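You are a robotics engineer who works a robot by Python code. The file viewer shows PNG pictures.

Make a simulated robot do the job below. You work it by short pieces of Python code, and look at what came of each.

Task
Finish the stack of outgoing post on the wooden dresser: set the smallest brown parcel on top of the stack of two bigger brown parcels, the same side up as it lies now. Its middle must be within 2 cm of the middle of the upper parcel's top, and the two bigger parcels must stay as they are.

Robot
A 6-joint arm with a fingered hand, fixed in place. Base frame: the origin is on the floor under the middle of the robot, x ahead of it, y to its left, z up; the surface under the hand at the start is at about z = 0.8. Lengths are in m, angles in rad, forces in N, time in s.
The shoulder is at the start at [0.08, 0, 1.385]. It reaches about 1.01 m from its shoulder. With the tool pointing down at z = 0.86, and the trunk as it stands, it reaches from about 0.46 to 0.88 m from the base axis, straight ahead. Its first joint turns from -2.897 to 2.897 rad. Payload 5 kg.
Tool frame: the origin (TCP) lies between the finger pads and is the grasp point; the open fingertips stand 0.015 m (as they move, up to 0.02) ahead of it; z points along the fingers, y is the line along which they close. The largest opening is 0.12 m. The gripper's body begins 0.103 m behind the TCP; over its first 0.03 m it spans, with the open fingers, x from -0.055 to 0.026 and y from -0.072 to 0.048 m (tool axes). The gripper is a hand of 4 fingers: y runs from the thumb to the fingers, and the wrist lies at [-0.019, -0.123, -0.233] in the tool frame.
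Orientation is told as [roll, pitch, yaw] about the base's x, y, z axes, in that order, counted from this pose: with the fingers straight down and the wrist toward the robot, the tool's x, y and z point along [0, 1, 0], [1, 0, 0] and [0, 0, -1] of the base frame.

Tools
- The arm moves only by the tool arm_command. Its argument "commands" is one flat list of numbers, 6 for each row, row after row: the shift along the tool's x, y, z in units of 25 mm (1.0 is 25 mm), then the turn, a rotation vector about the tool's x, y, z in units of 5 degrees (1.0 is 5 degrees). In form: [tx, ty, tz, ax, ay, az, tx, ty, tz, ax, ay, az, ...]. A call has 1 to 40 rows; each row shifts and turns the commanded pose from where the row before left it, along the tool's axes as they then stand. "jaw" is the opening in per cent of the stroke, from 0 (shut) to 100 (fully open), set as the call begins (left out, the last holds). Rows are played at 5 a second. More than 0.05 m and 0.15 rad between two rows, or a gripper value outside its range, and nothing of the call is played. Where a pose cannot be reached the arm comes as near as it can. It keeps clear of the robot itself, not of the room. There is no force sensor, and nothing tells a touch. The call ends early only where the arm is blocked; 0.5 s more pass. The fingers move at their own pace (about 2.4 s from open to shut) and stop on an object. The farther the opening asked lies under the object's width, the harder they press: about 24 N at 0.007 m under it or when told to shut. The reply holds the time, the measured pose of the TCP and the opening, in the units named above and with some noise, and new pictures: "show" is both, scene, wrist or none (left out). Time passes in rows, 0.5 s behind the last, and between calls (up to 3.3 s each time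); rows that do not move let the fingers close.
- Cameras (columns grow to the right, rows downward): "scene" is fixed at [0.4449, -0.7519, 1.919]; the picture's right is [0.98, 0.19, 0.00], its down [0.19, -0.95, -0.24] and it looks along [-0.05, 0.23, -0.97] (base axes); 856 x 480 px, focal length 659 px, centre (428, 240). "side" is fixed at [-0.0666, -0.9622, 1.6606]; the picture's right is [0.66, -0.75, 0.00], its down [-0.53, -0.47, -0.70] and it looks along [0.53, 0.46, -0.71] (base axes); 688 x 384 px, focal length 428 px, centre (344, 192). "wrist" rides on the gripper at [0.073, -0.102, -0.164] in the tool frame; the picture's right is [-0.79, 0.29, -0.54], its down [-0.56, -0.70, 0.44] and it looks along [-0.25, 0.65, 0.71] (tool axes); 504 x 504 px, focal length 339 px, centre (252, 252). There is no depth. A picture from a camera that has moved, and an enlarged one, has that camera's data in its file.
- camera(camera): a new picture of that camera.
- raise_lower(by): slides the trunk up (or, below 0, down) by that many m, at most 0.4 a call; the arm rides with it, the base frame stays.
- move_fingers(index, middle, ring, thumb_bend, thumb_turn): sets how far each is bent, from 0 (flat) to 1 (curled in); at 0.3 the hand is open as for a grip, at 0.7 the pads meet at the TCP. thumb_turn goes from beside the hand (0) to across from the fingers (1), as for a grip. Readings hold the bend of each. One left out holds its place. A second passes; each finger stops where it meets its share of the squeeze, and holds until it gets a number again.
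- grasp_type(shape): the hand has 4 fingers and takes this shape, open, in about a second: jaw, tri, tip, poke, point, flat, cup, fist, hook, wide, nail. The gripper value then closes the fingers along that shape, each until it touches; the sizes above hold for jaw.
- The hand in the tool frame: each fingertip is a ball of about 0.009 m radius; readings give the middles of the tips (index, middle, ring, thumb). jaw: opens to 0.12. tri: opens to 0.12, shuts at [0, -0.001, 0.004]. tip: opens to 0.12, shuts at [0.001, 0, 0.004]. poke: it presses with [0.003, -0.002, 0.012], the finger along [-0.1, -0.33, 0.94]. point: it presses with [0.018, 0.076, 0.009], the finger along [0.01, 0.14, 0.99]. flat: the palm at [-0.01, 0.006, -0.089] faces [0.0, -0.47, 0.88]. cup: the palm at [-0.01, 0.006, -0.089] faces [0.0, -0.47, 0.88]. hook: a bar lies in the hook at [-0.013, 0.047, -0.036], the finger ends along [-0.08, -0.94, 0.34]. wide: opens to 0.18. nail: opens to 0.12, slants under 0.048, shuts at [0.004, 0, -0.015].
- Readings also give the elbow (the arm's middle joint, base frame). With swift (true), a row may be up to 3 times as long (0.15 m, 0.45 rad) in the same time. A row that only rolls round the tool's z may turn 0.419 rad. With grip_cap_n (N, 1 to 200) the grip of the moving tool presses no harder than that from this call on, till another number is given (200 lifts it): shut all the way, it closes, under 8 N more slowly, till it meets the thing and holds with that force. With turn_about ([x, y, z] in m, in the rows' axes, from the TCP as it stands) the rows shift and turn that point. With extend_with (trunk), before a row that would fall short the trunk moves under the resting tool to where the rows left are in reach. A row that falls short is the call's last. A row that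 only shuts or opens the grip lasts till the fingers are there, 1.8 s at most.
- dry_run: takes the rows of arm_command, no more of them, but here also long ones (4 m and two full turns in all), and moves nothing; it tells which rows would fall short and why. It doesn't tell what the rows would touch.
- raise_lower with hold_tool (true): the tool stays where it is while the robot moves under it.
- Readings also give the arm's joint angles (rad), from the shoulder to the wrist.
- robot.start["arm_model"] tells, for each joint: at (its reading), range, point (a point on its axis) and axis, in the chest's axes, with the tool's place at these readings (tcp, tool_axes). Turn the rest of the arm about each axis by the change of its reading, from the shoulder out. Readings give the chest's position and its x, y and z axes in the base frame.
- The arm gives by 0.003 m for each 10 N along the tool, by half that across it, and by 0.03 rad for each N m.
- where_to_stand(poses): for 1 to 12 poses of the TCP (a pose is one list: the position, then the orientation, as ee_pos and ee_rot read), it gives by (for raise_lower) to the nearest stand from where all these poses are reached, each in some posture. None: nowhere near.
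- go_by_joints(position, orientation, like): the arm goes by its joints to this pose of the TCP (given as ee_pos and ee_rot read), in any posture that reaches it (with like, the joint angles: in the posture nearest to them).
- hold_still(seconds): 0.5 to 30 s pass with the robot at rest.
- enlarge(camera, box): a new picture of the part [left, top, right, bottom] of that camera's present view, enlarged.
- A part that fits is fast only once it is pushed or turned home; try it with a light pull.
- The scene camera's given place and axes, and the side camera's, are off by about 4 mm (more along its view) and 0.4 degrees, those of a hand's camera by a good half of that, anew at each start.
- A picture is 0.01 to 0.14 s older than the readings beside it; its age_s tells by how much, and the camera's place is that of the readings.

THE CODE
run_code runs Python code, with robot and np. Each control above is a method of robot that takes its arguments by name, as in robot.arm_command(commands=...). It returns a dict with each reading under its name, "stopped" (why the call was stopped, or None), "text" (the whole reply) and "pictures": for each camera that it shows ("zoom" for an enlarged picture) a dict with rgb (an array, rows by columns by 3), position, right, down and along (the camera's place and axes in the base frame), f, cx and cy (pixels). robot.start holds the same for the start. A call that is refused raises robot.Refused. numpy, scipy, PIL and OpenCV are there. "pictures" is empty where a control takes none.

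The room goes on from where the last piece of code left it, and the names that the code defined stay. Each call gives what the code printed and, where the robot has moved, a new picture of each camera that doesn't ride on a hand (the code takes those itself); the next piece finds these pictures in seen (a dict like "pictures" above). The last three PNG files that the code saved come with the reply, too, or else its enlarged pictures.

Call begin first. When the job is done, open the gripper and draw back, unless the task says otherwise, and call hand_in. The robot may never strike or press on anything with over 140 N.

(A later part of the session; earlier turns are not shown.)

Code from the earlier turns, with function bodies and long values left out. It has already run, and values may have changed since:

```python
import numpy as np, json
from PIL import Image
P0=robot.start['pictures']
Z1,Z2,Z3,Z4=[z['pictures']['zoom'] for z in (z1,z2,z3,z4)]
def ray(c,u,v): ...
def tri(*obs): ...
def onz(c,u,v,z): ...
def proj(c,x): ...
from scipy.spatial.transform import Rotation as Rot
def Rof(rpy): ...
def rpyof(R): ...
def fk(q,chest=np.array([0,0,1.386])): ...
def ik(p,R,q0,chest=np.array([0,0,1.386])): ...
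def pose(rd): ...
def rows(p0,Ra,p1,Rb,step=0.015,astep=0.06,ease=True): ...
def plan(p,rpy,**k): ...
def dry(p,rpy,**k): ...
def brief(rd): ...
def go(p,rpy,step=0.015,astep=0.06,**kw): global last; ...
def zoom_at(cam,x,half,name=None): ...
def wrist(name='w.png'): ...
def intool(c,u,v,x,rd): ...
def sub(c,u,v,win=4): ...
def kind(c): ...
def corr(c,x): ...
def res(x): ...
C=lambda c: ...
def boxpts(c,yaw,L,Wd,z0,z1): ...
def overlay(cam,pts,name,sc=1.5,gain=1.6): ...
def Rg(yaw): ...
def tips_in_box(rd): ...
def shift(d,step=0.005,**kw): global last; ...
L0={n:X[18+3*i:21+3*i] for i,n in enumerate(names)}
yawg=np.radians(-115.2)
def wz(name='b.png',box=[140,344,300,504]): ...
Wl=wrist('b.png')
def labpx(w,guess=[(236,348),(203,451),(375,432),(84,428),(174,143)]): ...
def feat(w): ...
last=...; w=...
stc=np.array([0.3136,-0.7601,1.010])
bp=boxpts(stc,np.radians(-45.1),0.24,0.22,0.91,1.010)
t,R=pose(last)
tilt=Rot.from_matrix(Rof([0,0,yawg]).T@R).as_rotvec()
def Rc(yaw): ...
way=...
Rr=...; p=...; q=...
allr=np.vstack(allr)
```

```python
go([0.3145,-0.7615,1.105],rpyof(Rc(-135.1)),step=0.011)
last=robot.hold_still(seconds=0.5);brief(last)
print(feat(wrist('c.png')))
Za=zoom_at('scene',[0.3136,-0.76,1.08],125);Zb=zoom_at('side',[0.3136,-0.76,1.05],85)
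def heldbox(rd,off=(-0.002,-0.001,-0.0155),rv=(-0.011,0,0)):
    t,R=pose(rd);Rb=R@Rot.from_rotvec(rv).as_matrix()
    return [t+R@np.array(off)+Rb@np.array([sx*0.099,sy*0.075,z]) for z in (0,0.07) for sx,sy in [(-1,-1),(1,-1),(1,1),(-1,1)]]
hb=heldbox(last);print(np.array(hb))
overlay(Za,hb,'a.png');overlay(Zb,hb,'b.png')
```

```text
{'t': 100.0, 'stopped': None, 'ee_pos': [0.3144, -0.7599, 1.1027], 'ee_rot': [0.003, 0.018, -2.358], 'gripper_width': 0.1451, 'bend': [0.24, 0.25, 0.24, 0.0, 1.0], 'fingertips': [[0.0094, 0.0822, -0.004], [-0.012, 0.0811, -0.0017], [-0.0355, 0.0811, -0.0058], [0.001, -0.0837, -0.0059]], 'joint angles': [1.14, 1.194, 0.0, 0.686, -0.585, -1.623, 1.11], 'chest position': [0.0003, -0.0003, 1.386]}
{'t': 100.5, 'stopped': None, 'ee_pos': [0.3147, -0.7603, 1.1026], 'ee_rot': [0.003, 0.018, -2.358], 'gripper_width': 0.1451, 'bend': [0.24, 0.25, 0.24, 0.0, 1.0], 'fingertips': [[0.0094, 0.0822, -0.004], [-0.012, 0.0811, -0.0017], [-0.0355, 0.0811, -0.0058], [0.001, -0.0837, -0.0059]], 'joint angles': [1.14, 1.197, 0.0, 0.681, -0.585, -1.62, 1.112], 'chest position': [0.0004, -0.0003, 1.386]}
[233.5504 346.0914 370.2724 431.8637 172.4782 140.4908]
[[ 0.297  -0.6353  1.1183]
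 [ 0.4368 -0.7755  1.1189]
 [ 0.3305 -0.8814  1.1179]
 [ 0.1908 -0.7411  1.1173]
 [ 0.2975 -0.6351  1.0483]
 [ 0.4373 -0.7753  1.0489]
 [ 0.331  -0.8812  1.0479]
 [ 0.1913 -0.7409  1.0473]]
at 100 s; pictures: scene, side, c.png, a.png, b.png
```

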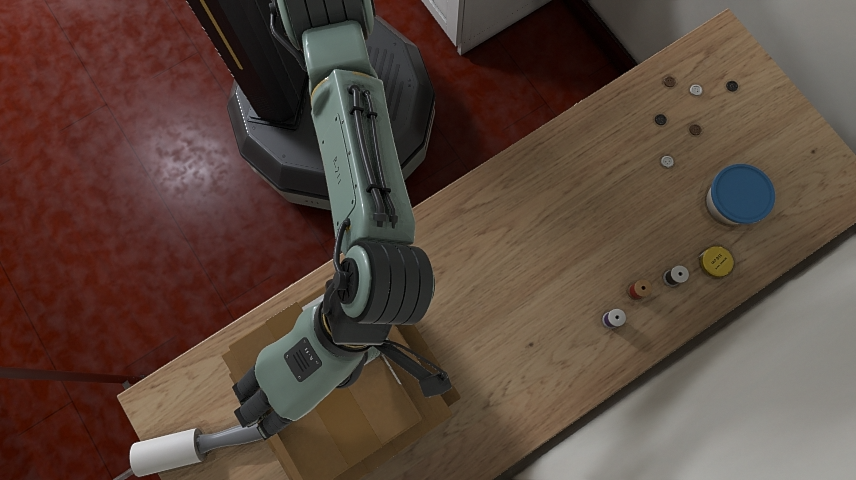

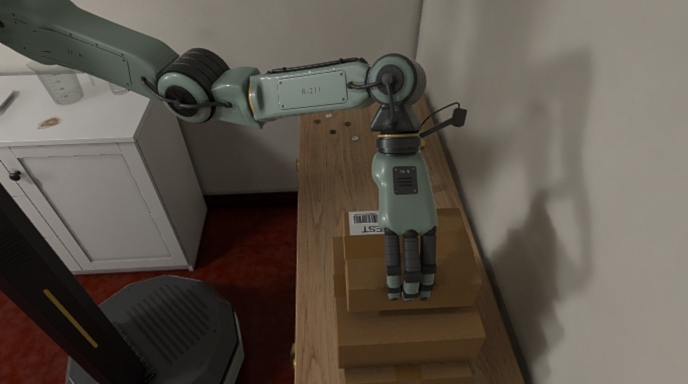

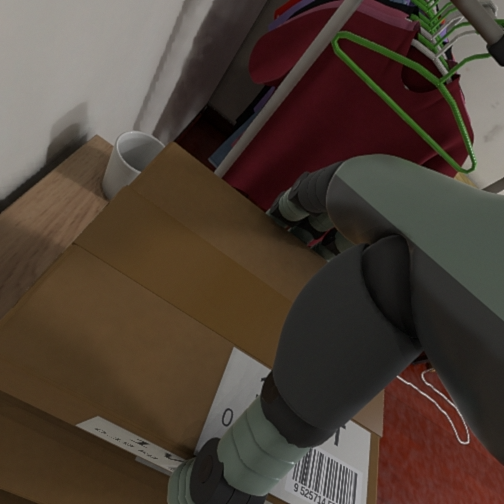

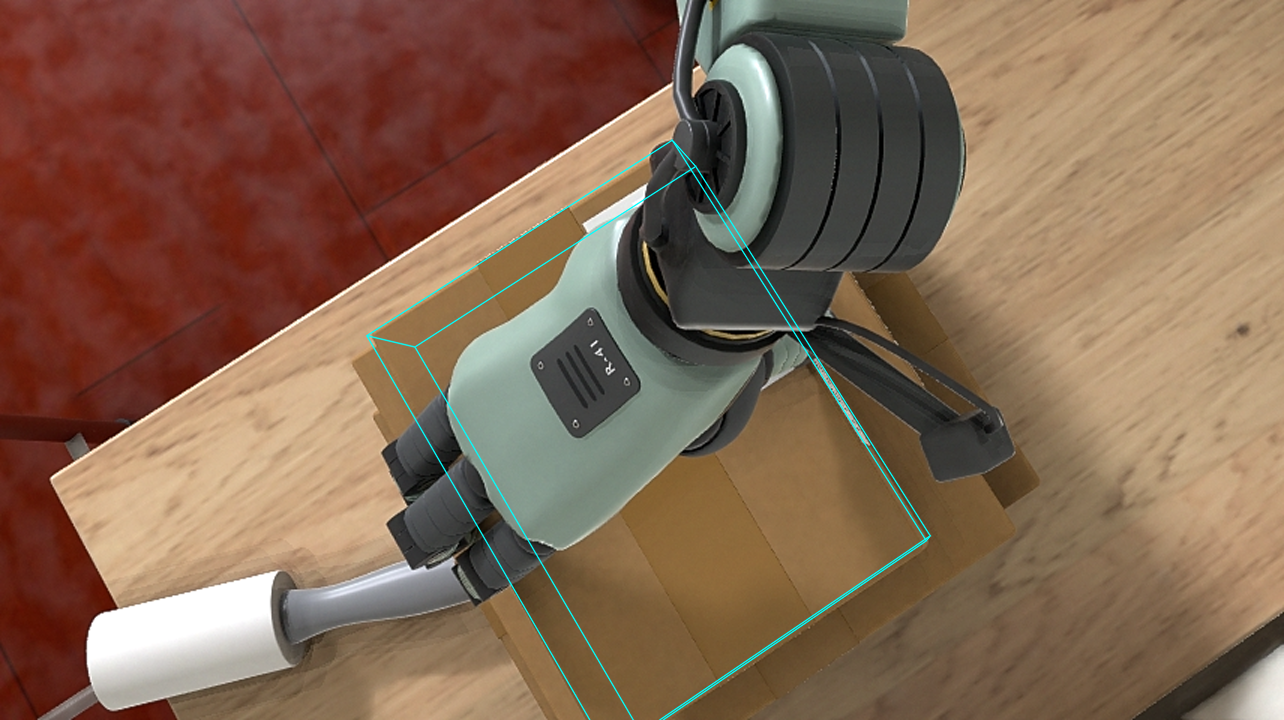

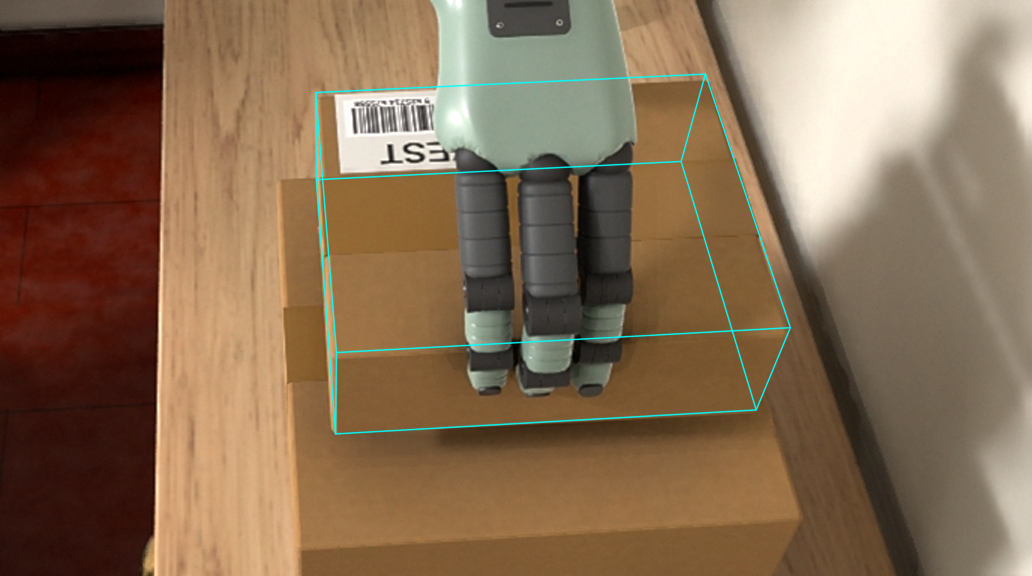

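```python
shift([-0.0006,-0.0012,-0.033],step=0.005)
hb=np.array(heldbox(last));print(hb[4:].mean(0),hb[4:,2]);print(feat(wrist('c.png')))
for i in range(3):
    shift([0,0,-0.002],step=0.001)
    hb=np.array(heldbox(last));print('  box',hb[4:].mean(0),feat(wrist('c.png')))
Zb=zoom_at('side',[0.3136,-0.76,1.03],70,'b.png')
```

```text
{'t': 102.7, 'stopped': None, 'ee_pos': [0.3133, -0.7606, 1.0689], 'ee_rot': [0.003, 0.018, -2.358], 'gripper_width': 0.1451, 'bend': [0.24, 0.25, 0.24, 0.0, 1.0], 'fingertips': [[0.0094, 0.0822, -0.004], [-0.0134, 0.0819, -0.0021], [-0.0344, 0.0798, -0.0057], [0.0017, -0.0836, -0.0069]], 'joint angles': [1.141, 1.166, 0.0, 0.648, -0.583, -1.566, 1.147], 'chest position': [0.0003, -0.0002, 1.386]}
[ 0.3129 -0.7584  1.0144] [1.0146 1.0152 1.0142 1.0136]
[233.3071 345.7491 369.761  432.5504 173.     141.    ]
{'t': 104.2, 'stopped': None, 'ee_pos': [0.3129, -0.7604, 1.0678], 'ee_rot': [0.002, 0.018, -2.358], 'gripper_width': 0.1451, 'bend': [0.24, 0.25, 0.24, 0.0, 1.0], 'fingertips': [[0.0094, 0.0822, -0.004], [-0.0133, 0.0806, -0.0019], [-0.0348, 0.0813, -0.0059], [0.0017, -0.0836, -0.0069]], 'joint angles': [1.14, 1.169, 0.0, 0.637, -0.585, -1.562, 1.15], 'chest position': [0.0003, -0.0002, 1.386]}
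  box [ 0.3124 -0.7582  1.0133] [233.6862 346.1127 370.5598 432.3255 173.     141.    ]
{'t': 105.6, 'stopped': None, 'ee_pos': [0.3136, -0.7604, 1.0666], 'ee_rot': [0.0, 0.014, -2.357], 'gripper_width': 0.1451, 'bend': [0.24, 0.25, 0.24, 0.0, 1.0], 'fingertips': [[0.0094, 0.0822, -0.004], [-0.0133, 0.0806, -0.0019], [-0.0348, 0.0813, -0.0059], [0.0017, -0.0836, -0.0069]], 'joint angles': [1.14, 1.162, 0.0, 0.646, -0.586, -1.562, 1.148], 'chest position': [0.0004, -0.0001, 1.386]}
  box [ 0.3129 -0.7583  1.0121] [233.5346 346.0145 371.713  431.983  173.     141.    ]
{'t': 106.8, 'stopped': None, 'ee_pos': [0.3139, -0.7613, 1.0664], 'ee_rot': [0.0, 0.008, -2.357], 'gripper_width': 0.1451, 'bend': [0.24, 0.25, 0.24, 0.0, 1.0], 'fingertips': [[0.0094, 0.0822, -0.004], [-0.0141, 0.0809, -0.0023], [-0.0348, 0.0813, -0.0059], [0.0012, -0.084, -0.0065]], 'joint angles': [1.138, 1.164, 0.0, 0.639, -0.595, -1.557, 1.154], 'chest position': [0.0002, 0.0006, 1.386]}
  box [ 0.313  -0.7594  1.0119] [233.7337 346.058  371.8323 431.9097 173.     141.    ]
at 107 s; pictures: scene, side, c.png, b.png
```

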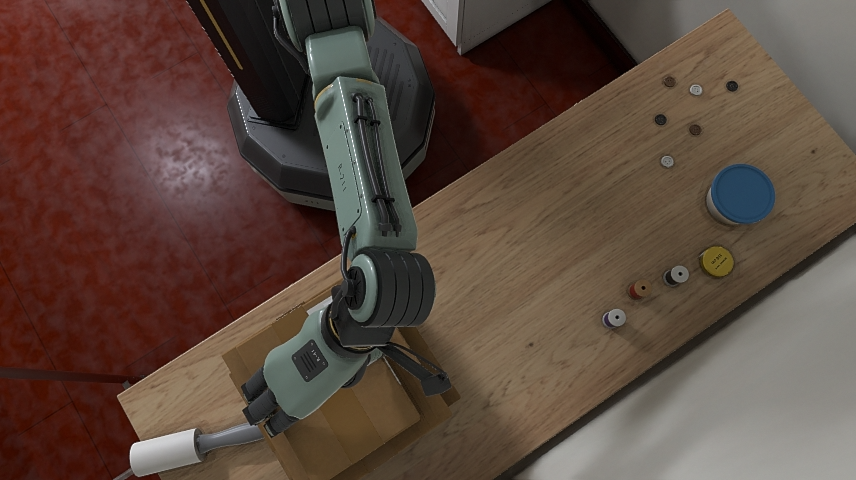

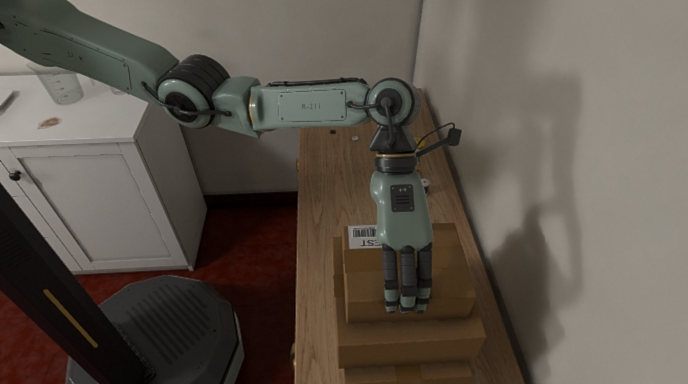

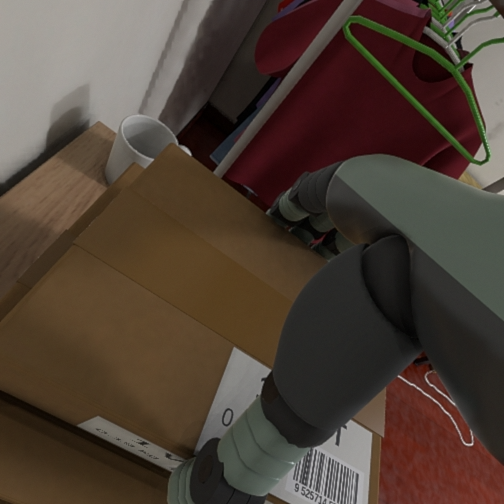

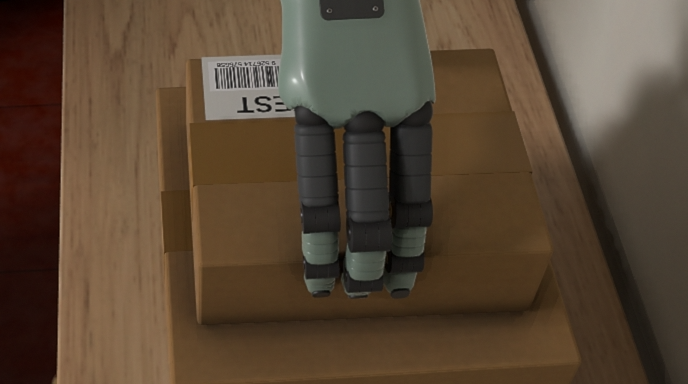

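```python
last=robot.arm_command(commands=[0]*6*5,jaw=88);brief(last)
last=robot.arm_command(commands=[0]*6*5,jaw=100);brief(last)
Wc=wrist('c.png');Zb=zoom_at('side',[0.3136,-0.76,1.03],70,'b.png')
t,R=pose(last)
dry(t+[0,0,0.10],last['ee_rot'])
```

```text
{'t': 108.8, 'stopped': None, 'ee_pos': [0.3119, -0.7608, 1.0642], 'ee_rot': [0.002, 0.018, -2.357], 'gripper_width': 0.1598, 'bend': [0.21, 0.22, 0.19, 0.0, 1.0], 'fingertips': [[0.0079, 0.0877, -0.0086], [-0.0142, 0.0879, -0.0077], [-0.036, 0.0899, -0.0118], [0.0004, -0.0906, -0.009]], 'joint angles': [1.141, 1.161, 0.0, 0.642, -0.583, -1.557, 1.152], 'chest position': [0.0003, 0.0001, 1.386]}
{'t': 110.4, 'stopped': None, 'ee_pos': [0.3118, -0.7609, 1.0642], 'ee_rot': [0.002, 0.018, -2.357], 'gripper_width': 0.1796, 'bend': [0.14, 0.16, 0.12, 0.0, 1.0], 'fingertips': [[0.0072, 0.098, -0.0189], [-0.0137, 0.0988, -0.0172], [-0.0361, 0.1004, -0.0235], [-0.0009, -0.1006, -0.0189]], 'joint angles': [1.141, 1.161, 0.0, 0.642, -0.583, -1.557, 1.152], 'chest position': [0.0003, 0.0, 1.386]}
10 every row is in reach
fingertips at the last pose, as now bent (base frame): [[0.249, -0.835, 1.181], [0.233, -0.82, 1.18], [0.217, -0.805, 1.185], [0.385, -0.689, 1.184]]
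at 110 s; pictures: scene, side, c.png, b.png
```

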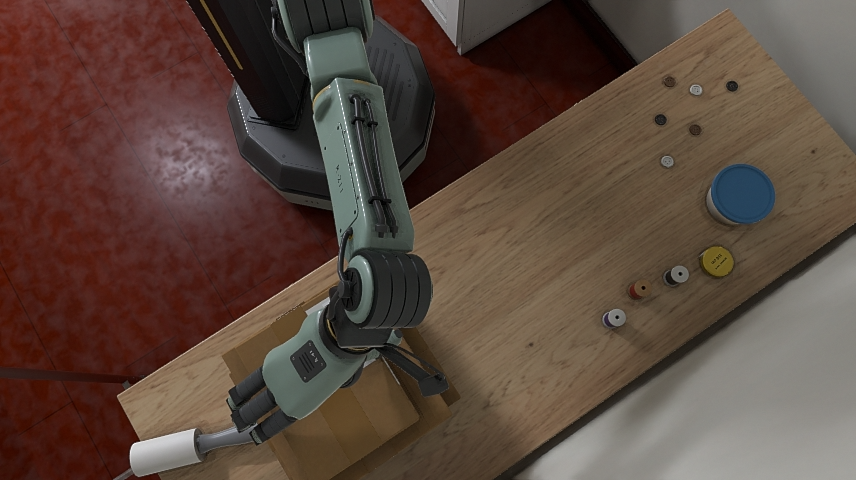

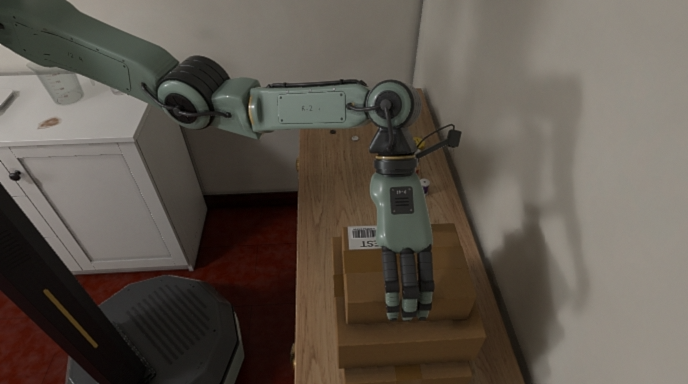

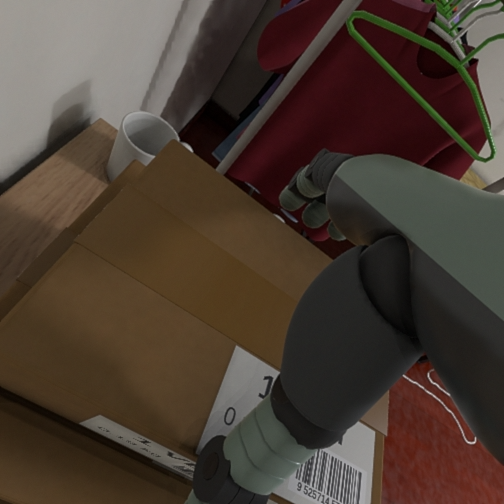

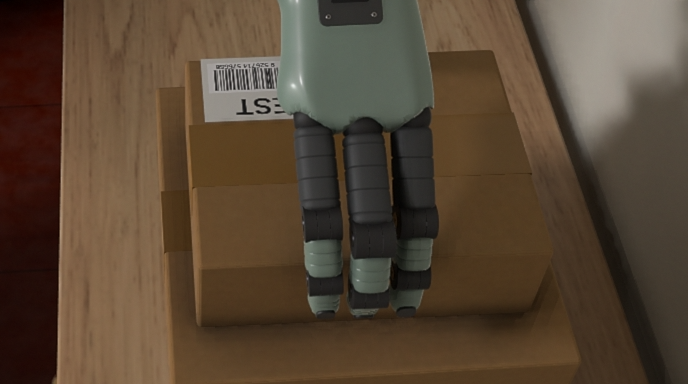

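```python
shift([0,0,0.10],step=0.008)
dry([0.60,-0.40,1.16],[0,0,np.radians(-30)],step=0.02)
```

```text
{'t': 113.9, 'stopped': None, 'ee_pos': [0.3135, -0.7607, 1.1646], 'ee_rot': [0.002, 0.018, -2.357], 'gripper_width': 0.1796, 'bend': [0.14, 0.16, 0.12, 0.0, 1.0], 'fingertips': [[0.0072, 0.098, -0.0189], [-0.0137, 0.0988, -0.0172], [-0.0361, 0.1004, -0.0235], [-0.0009, -0.1006, -0.0189]], 'joint angles': [1.14, 1.272, 0.0, 0.7, -0.59, -1.698, 1.059], 'chest position': [0.0003, 0.0, 1.386]}
34 every row is in reach
fingertips at the last pose, as now bent (base frame): [[0.69, -0.443, 1.177], [0.68, -0.463, 1.176], [0.67, -0.482, 1.181], [0.515, -0.35, 1.177]]
at 114 s; pictures: scene, side
```

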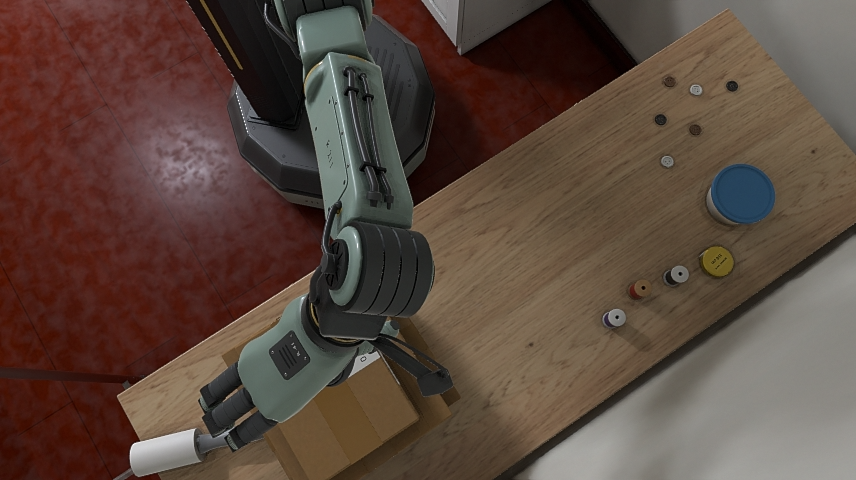

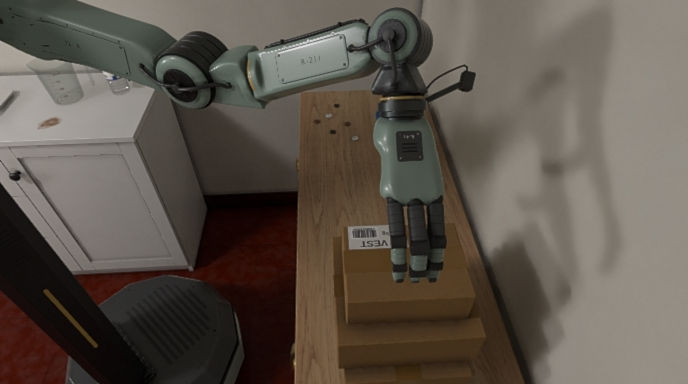

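```python
go([0.60,-0.40,1.16],[0,0,np.radians(-30)],step=0.02)
F3=robot.enlarge(camera='scene',box=[200,250,490,480])['pictures']['zoom']
F4=robot.enlarge(camera='side',box=[310,215,510,384])['pictures']['zoom']
# small parcel pose from its label corners
yaw0=np.radians(-24.8);c0=np.array([0.610,-0.3737,0.870])
Rz=lambda a:Rot.from_euler('z',a).as_matrix()
loc={n:Rz(-yaw0)@(L0[n]-c0) for n in ['lab1','lab2','lab3','lab4']}
guess=np.array([0.3125,-0.7595,1.080]);got={}
for n in loc:
    g=guess+Rz(np.radians(-45.1))@loc[n]
    o=[(C(F),*sub(F,*proj(C(F),g),win=7)) for F in (F3,F4)]
    got[n],e=tri(*o);print(n,got[n],e)
A=np.array([loc[n][:2] for n in loc]);B=np.array([got[n][:2] for n in loc])
a=A-A.mean(0);b=B-B.mean(0);yw=np.arctan2((a[:,0]*b[:,1]-a[:,1]*b[:,0]).sum(),(a*b).sum())
cen=B.mean(0)-Rz(yw)[:2,:2]@A.mean(0)
print('centre',cen,'yaw',np.degrees(yw),'offset from stack centre',np.linalg.norm(cen-stc[:2]))
overlay(F3,boxpts(cen,yw,0.198,0.15,1.01,1.08),'a.png')
overlay(F4,boxpts(stc,np.radians(-45.1),0.24,0.22,0.92,1.010),'b.png')
now=robot.camera(camera='scene')['pictures']['scene']['rgb'].astype(float);old=P0['scene']['rgb'].astype(float)
Image.fromarray(np.clip(np.abs(now*old.mean()/now.mean()-old)*4,0,255).astype(np.uint8)).save('c.png')
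```

```text
{'t': 121.2, 'stopped': None, 'ee_pos': [0.6013, -0.4, 1.1564], 'ee_rot': [-0.004, 0.0, -0.527], 'gripper_width': 0.1796, 'bend': [0.14, 0.16, 0.12, 0.0, 1.0], 'fingertips': [[0.0072, 0.098, -0.0189], [-0.0137, 0.0988, -0.0172], [-0.0361, 0.1004, -0.0235], [-0.0009, -0.1006, -0.0189]], 'joint angles': [0.717, 0.799, 0.0, 1.758, 0.117, -1.915, -0.113], 'chest position': [0.0004, 0.0002, 1.386]}
lab1 [ 0.3012 -0.6428  1.0802] [7.137751782166683e-05, 7.137751782152185e-05]
lab2 [ 0.3721 -0.714   1.0785] [0.00019606580996745876, 0.0001960658099672416]
lab3 [ 0.3354 -0.7499  1.0801] [0.0002050202357760909, 0.00020502023577595942]
lab4 [ 0.2651 -0.6781  1.0802] [0.0002575333487850136, 0.00025753334878496543]
centre [ 0.3113 -0.7594] yaw -45.42689179137115 offset from stack centre 0.0024468504658572404
at 121 s; pictures: scene, side, a.png, b.png, c.png
```

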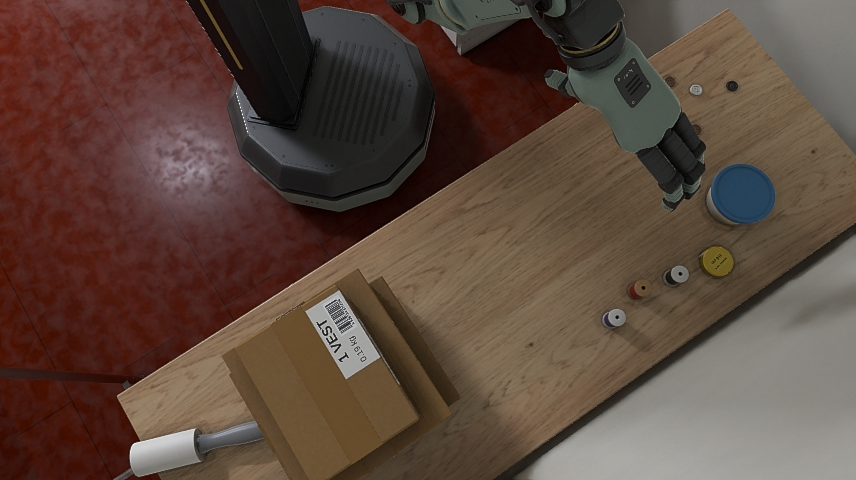

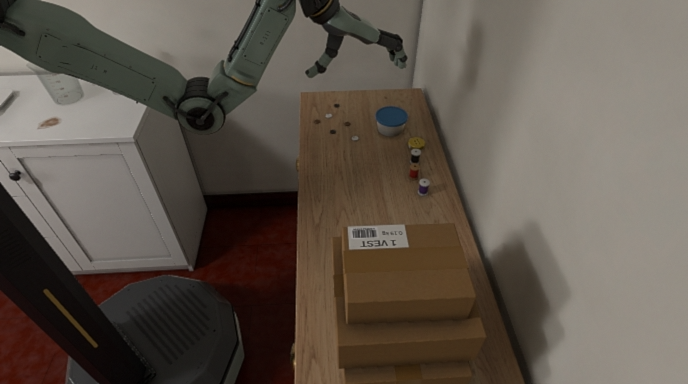

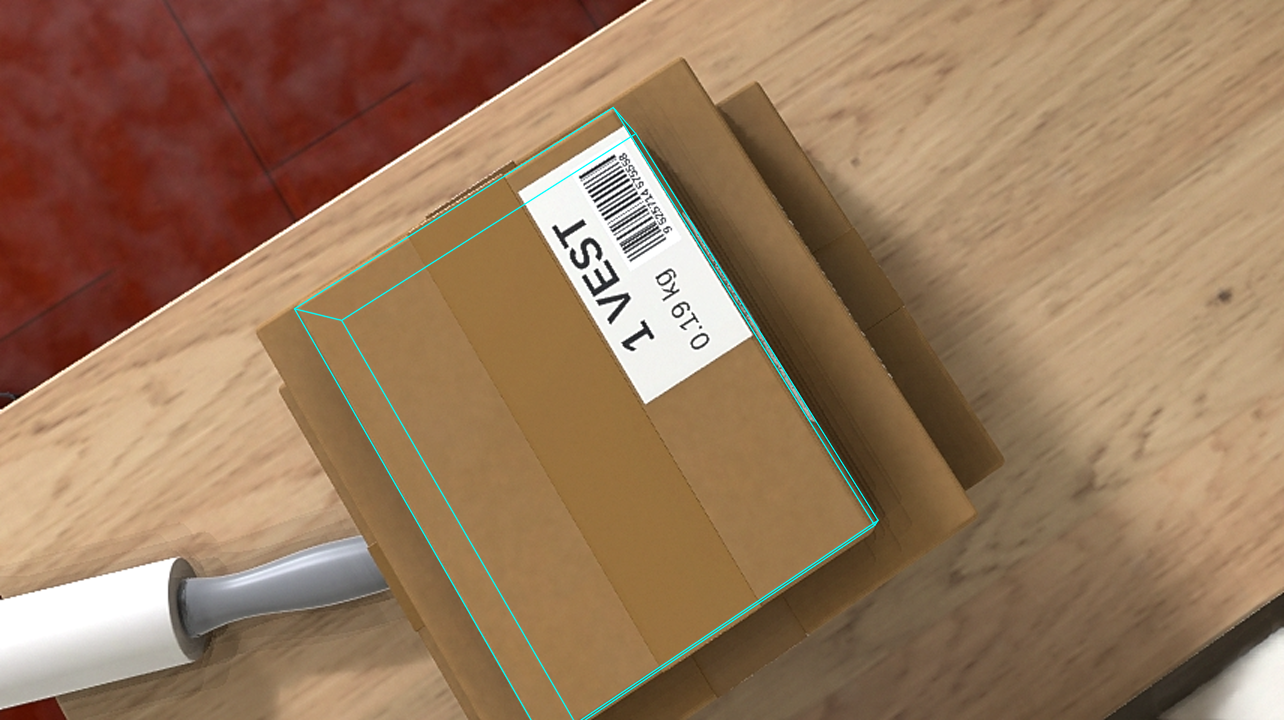

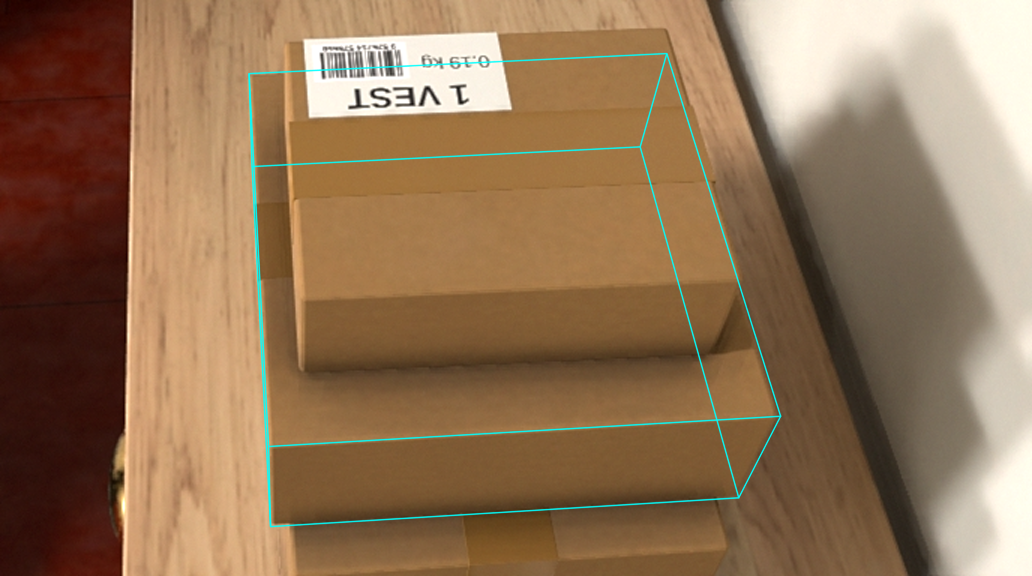

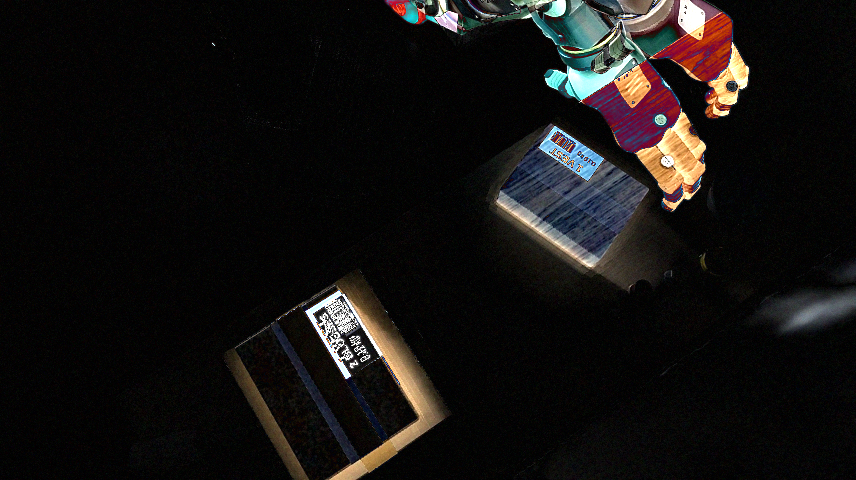

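Request:
hand_in()

```text
Handed in.
```

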